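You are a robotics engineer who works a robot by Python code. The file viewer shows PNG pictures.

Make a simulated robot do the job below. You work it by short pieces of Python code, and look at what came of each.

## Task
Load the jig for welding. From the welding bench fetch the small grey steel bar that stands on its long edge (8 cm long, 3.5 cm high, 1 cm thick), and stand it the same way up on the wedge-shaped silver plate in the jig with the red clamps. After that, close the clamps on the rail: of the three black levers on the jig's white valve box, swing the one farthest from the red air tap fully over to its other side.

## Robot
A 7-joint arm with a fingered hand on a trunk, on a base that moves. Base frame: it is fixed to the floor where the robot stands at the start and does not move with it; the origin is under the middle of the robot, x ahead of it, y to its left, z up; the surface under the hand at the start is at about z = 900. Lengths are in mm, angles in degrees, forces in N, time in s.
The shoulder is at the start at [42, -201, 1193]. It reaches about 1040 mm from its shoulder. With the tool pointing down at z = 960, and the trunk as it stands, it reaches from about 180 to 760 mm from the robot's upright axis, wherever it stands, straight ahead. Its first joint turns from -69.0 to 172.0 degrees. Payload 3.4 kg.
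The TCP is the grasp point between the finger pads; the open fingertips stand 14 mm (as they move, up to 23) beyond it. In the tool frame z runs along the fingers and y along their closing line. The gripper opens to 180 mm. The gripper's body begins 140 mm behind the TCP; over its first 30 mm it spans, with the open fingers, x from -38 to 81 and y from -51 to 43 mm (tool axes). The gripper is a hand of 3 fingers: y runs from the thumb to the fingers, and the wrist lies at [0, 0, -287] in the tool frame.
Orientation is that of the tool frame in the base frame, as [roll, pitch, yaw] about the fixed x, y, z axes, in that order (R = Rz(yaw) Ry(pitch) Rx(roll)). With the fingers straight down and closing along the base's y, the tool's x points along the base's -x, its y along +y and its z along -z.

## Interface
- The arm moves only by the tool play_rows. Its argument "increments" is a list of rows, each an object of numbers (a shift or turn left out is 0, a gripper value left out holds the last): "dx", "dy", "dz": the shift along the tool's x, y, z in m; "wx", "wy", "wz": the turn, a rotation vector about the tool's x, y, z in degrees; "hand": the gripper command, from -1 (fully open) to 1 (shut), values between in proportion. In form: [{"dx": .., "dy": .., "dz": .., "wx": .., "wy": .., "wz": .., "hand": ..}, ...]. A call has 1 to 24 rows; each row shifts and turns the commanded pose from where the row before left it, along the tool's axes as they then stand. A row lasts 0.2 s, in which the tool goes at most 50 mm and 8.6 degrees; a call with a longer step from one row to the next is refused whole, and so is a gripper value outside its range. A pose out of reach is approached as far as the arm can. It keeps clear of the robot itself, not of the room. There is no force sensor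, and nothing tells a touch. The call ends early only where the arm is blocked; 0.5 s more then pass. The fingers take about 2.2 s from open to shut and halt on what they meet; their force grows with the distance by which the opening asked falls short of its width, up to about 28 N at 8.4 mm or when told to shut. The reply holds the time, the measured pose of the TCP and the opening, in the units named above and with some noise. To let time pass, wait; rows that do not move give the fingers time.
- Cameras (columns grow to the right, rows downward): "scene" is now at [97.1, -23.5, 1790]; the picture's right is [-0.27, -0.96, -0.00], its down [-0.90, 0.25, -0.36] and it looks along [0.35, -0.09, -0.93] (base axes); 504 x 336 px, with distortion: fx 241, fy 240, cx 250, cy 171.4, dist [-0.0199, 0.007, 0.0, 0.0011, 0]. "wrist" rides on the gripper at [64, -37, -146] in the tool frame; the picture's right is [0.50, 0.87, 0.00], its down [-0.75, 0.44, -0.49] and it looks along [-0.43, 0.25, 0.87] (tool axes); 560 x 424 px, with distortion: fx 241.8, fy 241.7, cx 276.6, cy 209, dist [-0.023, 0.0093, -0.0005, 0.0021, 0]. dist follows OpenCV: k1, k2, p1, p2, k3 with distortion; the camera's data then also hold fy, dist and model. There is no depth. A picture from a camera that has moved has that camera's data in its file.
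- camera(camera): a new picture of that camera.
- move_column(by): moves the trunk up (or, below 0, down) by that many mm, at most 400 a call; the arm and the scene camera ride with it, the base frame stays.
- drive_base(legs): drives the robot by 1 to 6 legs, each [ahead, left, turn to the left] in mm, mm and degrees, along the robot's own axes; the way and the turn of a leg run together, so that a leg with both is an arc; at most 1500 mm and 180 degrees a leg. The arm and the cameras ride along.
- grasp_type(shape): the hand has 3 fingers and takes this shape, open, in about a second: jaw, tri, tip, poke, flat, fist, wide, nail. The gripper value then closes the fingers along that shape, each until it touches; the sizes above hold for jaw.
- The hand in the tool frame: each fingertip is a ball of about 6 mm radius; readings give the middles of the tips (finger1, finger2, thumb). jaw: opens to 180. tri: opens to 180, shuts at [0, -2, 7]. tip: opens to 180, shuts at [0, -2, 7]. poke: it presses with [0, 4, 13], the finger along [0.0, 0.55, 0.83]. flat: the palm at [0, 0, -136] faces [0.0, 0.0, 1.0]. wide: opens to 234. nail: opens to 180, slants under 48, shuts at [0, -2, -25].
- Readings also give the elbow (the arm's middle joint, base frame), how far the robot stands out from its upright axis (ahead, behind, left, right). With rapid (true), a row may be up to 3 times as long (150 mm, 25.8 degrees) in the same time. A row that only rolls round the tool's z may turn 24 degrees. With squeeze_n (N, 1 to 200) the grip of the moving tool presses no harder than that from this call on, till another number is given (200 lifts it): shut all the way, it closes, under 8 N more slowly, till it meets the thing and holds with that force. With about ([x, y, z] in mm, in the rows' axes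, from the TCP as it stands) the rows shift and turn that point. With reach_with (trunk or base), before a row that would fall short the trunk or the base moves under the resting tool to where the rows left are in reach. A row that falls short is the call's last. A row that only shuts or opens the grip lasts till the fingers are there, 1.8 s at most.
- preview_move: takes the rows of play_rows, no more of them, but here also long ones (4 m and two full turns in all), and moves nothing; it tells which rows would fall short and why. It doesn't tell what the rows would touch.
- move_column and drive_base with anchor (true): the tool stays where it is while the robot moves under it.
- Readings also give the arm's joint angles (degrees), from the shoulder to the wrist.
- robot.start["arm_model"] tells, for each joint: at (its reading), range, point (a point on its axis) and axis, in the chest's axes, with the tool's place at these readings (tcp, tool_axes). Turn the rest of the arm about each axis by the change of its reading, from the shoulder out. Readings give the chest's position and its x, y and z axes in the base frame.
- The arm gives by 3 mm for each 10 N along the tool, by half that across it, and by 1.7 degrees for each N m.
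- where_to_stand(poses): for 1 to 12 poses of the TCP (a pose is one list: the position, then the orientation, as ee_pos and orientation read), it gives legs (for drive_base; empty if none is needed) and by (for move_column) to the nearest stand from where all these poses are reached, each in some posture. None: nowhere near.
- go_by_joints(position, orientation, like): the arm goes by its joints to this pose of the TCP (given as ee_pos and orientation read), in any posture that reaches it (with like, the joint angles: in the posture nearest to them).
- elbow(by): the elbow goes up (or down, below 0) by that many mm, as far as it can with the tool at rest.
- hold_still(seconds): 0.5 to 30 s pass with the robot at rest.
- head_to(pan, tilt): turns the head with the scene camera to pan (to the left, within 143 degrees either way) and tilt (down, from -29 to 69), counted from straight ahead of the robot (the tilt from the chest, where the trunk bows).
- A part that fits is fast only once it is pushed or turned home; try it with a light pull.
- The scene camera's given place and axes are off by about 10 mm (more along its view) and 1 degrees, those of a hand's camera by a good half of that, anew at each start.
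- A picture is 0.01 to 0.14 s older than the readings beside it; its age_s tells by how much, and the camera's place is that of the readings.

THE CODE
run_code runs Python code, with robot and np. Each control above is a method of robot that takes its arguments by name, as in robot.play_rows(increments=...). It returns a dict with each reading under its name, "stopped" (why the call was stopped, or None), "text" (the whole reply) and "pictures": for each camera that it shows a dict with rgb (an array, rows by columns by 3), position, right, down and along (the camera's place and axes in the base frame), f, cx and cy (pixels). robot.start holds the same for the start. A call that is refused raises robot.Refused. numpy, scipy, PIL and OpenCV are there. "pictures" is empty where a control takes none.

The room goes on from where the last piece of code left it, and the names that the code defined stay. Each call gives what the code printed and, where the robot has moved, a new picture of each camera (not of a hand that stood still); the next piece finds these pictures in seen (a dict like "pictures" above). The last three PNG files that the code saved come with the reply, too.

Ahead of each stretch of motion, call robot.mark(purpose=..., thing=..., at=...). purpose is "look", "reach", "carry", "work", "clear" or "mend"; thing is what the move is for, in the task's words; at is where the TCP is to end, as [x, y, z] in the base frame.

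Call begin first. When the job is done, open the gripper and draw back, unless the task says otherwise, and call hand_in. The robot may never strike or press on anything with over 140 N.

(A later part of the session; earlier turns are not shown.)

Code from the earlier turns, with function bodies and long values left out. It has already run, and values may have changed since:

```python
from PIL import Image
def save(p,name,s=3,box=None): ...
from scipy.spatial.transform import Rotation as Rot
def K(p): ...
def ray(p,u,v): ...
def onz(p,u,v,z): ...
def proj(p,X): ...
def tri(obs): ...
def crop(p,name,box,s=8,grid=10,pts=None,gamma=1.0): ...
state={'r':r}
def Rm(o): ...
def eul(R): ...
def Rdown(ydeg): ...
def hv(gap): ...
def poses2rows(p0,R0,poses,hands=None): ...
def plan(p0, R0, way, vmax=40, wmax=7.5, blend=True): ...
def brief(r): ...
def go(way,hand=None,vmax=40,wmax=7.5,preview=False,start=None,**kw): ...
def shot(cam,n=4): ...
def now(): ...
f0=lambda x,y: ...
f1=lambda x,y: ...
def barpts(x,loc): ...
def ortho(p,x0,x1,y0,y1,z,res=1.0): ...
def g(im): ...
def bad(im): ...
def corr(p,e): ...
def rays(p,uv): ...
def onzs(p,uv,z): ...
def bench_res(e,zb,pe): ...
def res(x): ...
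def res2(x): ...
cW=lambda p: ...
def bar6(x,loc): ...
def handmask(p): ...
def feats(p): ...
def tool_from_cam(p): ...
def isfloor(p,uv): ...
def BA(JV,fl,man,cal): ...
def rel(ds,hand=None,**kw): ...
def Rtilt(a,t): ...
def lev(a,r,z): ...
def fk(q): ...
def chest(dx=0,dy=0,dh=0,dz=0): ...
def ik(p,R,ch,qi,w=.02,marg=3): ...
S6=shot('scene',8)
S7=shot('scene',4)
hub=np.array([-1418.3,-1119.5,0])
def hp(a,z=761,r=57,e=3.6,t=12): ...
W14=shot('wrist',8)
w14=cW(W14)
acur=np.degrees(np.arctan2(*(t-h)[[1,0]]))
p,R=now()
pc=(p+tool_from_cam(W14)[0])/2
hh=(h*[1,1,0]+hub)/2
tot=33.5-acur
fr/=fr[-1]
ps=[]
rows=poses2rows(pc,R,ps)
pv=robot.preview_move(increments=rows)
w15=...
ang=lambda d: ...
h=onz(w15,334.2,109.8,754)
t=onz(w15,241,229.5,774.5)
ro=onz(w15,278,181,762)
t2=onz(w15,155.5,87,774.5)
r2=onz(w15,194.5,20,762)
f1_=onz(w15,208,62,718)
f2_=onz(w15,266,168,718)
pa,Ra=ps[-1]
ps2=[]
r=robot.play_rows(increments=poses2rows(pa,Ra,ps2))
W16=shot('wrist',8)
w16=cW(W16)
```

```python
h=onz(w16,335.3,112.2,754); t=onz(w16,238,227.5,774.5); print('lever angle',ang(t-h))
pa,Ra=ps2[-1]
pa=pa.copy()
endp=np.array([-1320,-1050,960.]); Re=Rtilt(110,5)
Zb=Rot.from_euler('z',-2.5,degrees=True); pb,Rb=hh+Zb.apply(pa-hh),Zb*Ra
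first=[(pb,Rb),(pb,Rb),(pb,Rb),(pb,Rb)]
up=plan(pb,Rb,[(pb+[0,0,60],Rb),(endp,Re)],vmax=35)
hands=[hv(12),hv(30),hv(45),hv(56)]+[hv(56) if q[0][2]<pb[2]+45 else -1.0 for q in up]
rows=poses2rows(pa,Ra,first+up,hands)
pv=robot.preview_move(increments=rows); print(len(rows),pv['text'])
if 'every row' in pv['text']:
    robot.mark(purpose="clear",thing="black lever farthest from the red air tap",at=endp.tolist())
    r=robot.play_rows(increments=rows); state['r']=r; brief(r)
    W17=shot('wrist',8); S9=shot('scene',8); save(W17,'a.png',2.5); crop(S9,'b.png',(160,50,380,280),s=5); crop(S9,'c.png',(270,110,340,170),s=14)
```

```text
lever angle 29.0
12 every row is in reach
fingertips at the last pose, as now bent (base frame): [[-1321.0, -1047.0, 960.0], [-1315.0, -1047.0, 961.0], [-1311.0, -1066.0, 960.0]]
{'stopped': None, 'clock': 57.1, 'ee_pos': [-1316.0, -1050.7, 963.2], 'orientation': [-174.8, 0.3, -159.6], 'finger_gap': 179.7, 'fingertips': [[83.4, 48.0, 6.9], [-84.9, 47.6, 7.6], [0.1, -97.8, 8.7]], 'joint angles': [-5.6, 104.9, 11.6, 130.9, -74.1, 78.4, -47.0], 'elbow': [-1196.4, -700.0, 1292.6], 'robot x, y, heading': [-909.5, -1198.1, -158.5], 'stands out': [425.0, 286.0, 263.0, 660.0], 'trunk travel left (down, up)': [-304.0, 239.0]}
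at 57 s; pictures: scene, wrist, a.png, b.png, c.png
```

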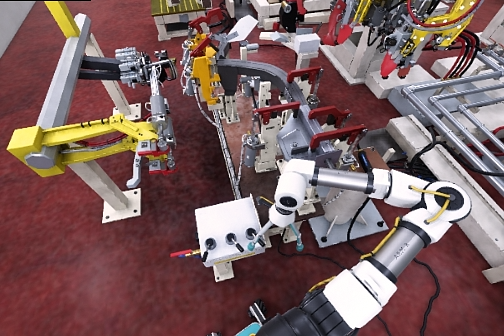

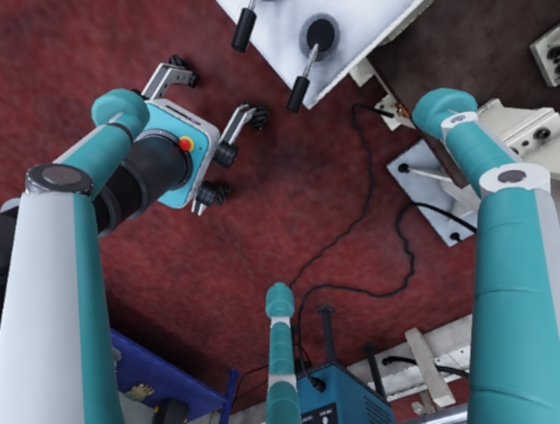

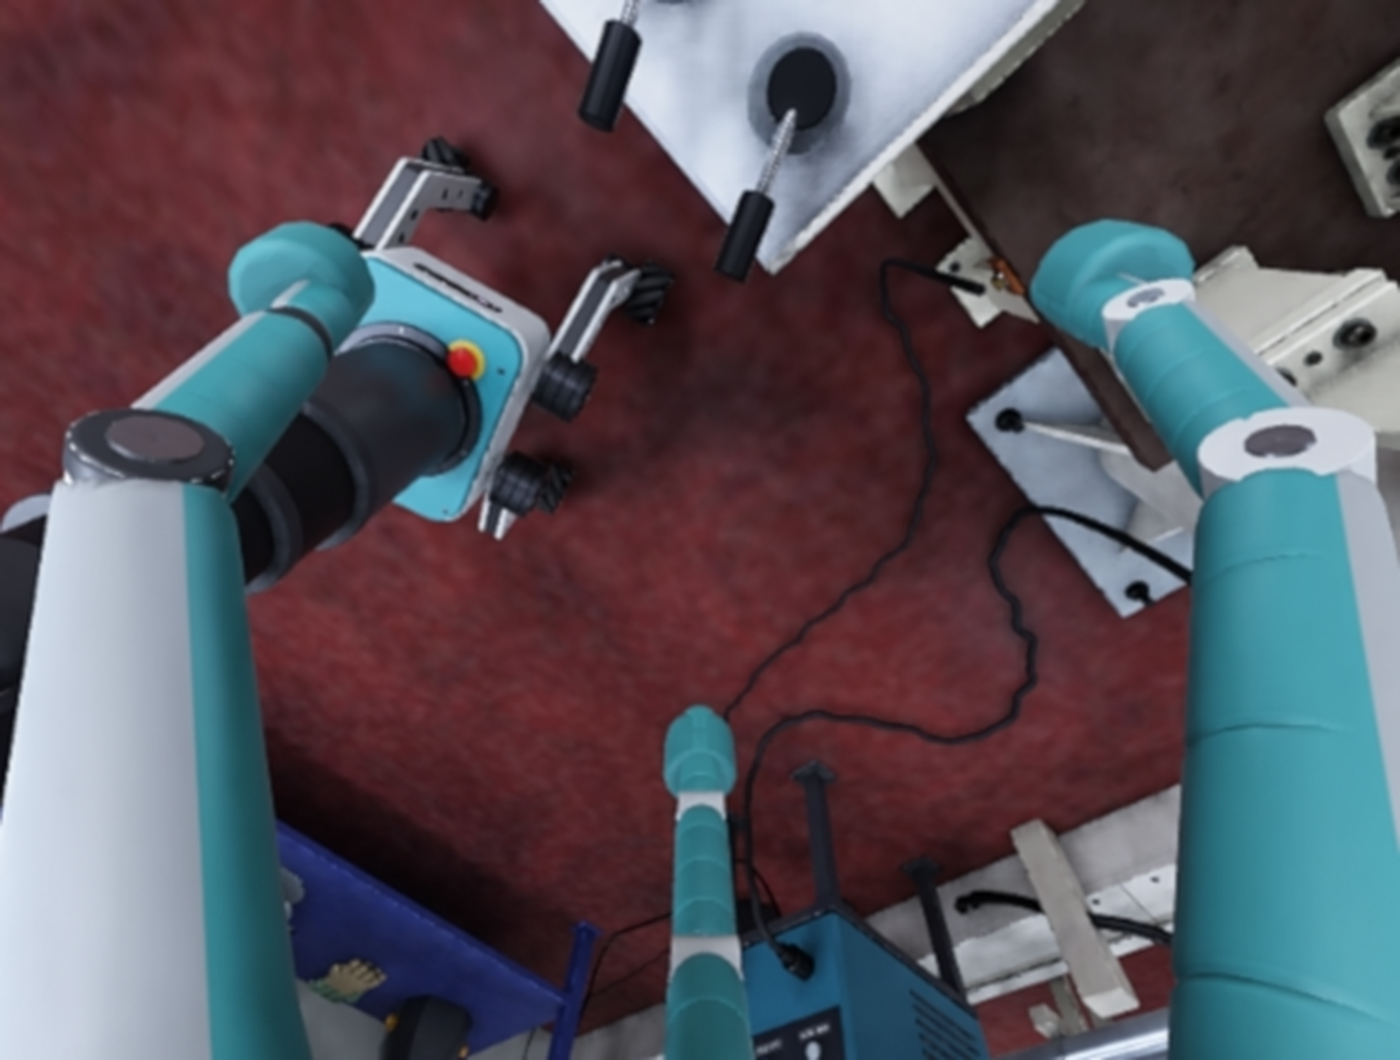

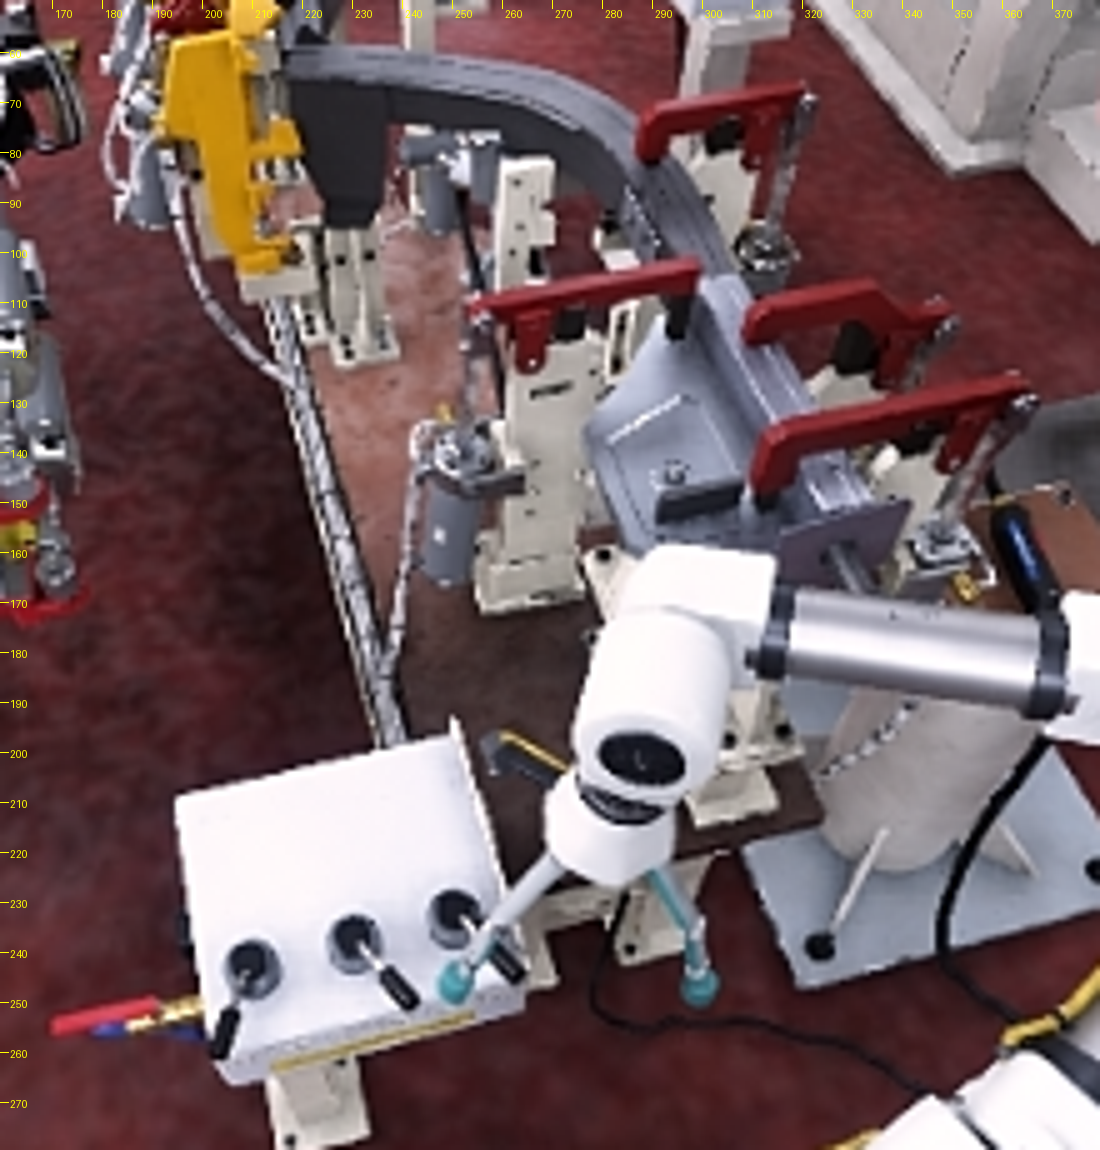

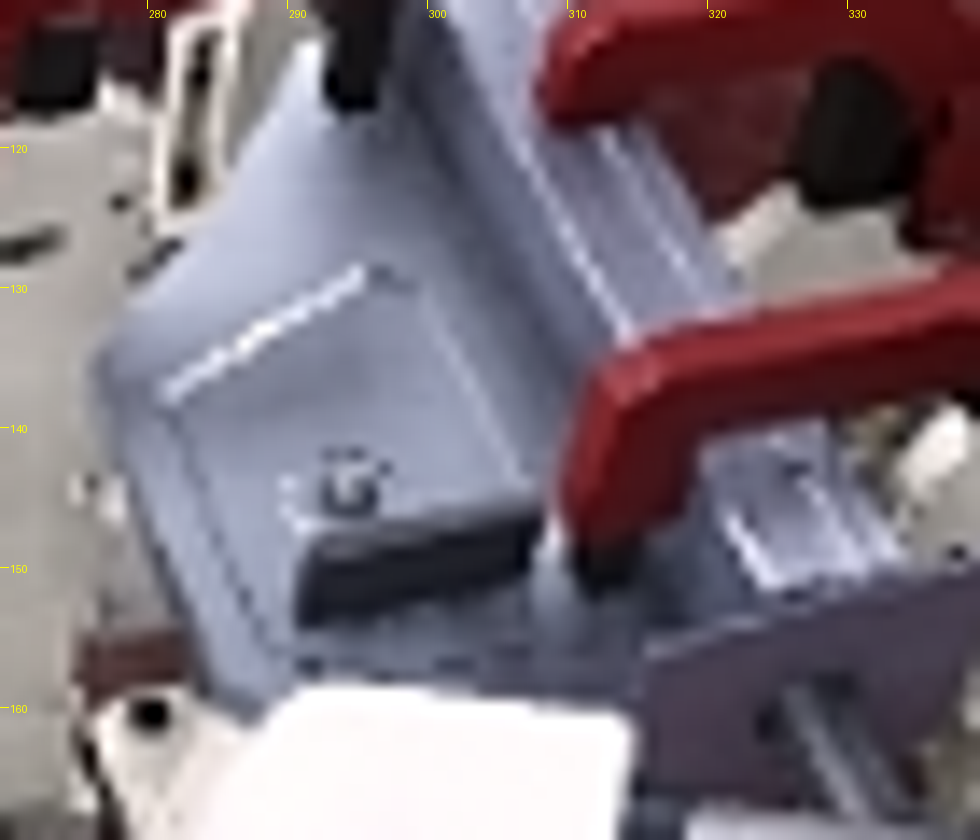

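```python
w17=cW(W17)
h=onz(w17,*f1(803,88),754); t=onz(w17,*f1(730,275),774.5); ro=onz(w17,*f1(759,196),762)
print('lever 3',ang(t-h),ang(t-ro),'lever 2',ang(onz(w17,*f1(596,124),774.5)-onz(w17,*f1(624,27),762)))
im=[Image.fromarray(s_['rgb']).crop((270,120,330,170)).resize((720,600),Image.BICUBIC) for s_ in(S7,S9)]
Image.fromarray(np.hstack([np.array(i) for i in im])).save('a.png')
im=[Image.fromarray(s_['rgb']).crop((160,215,280,275)).resize((840,420),Image.BICUBIC) for s_ in(S6,S9)]
Image.fromarray(np.hstack([np.array(i) for i in im])).save('b.png')
```

```text
lever 3 28.7 29.9 lever 2 31.5
at 57 s; pictures: a.png, b.png
```

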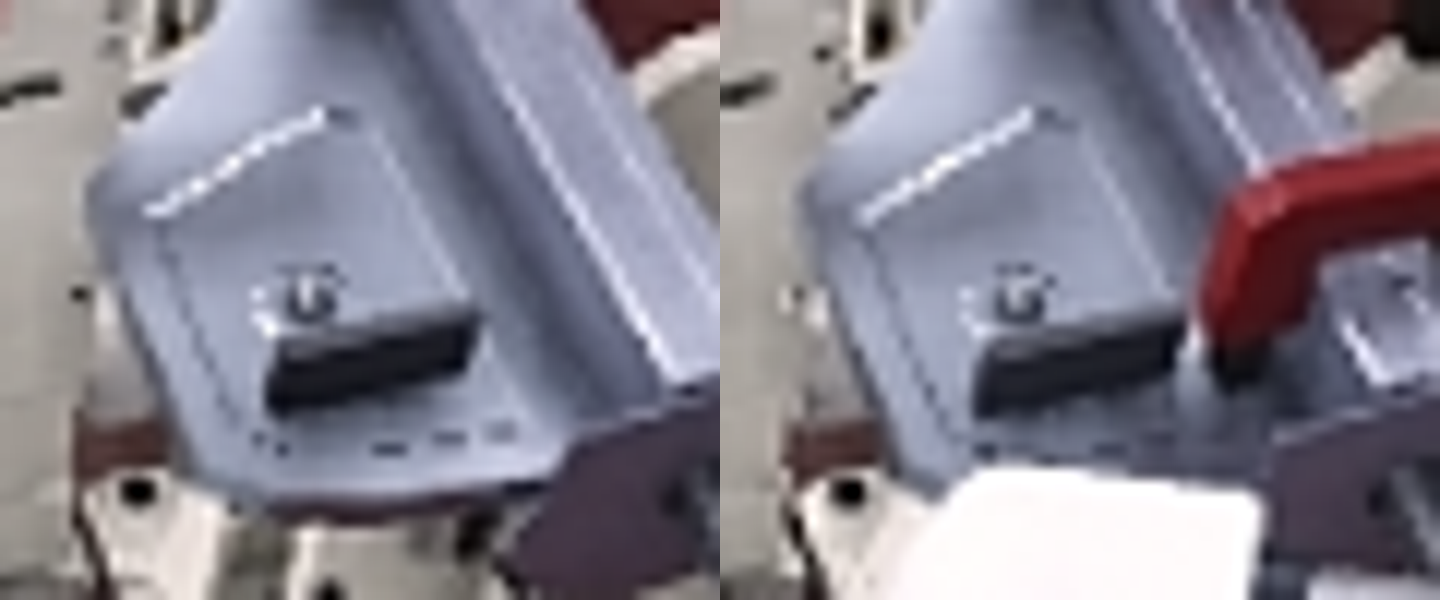

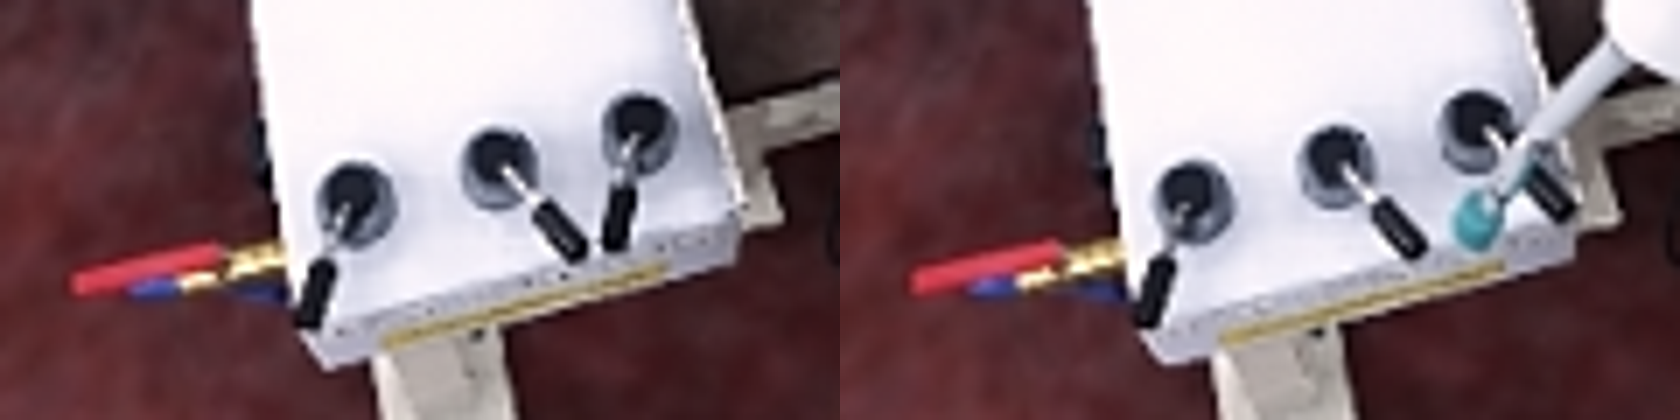

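Request:
hand_in()

```text
Handed in.
```

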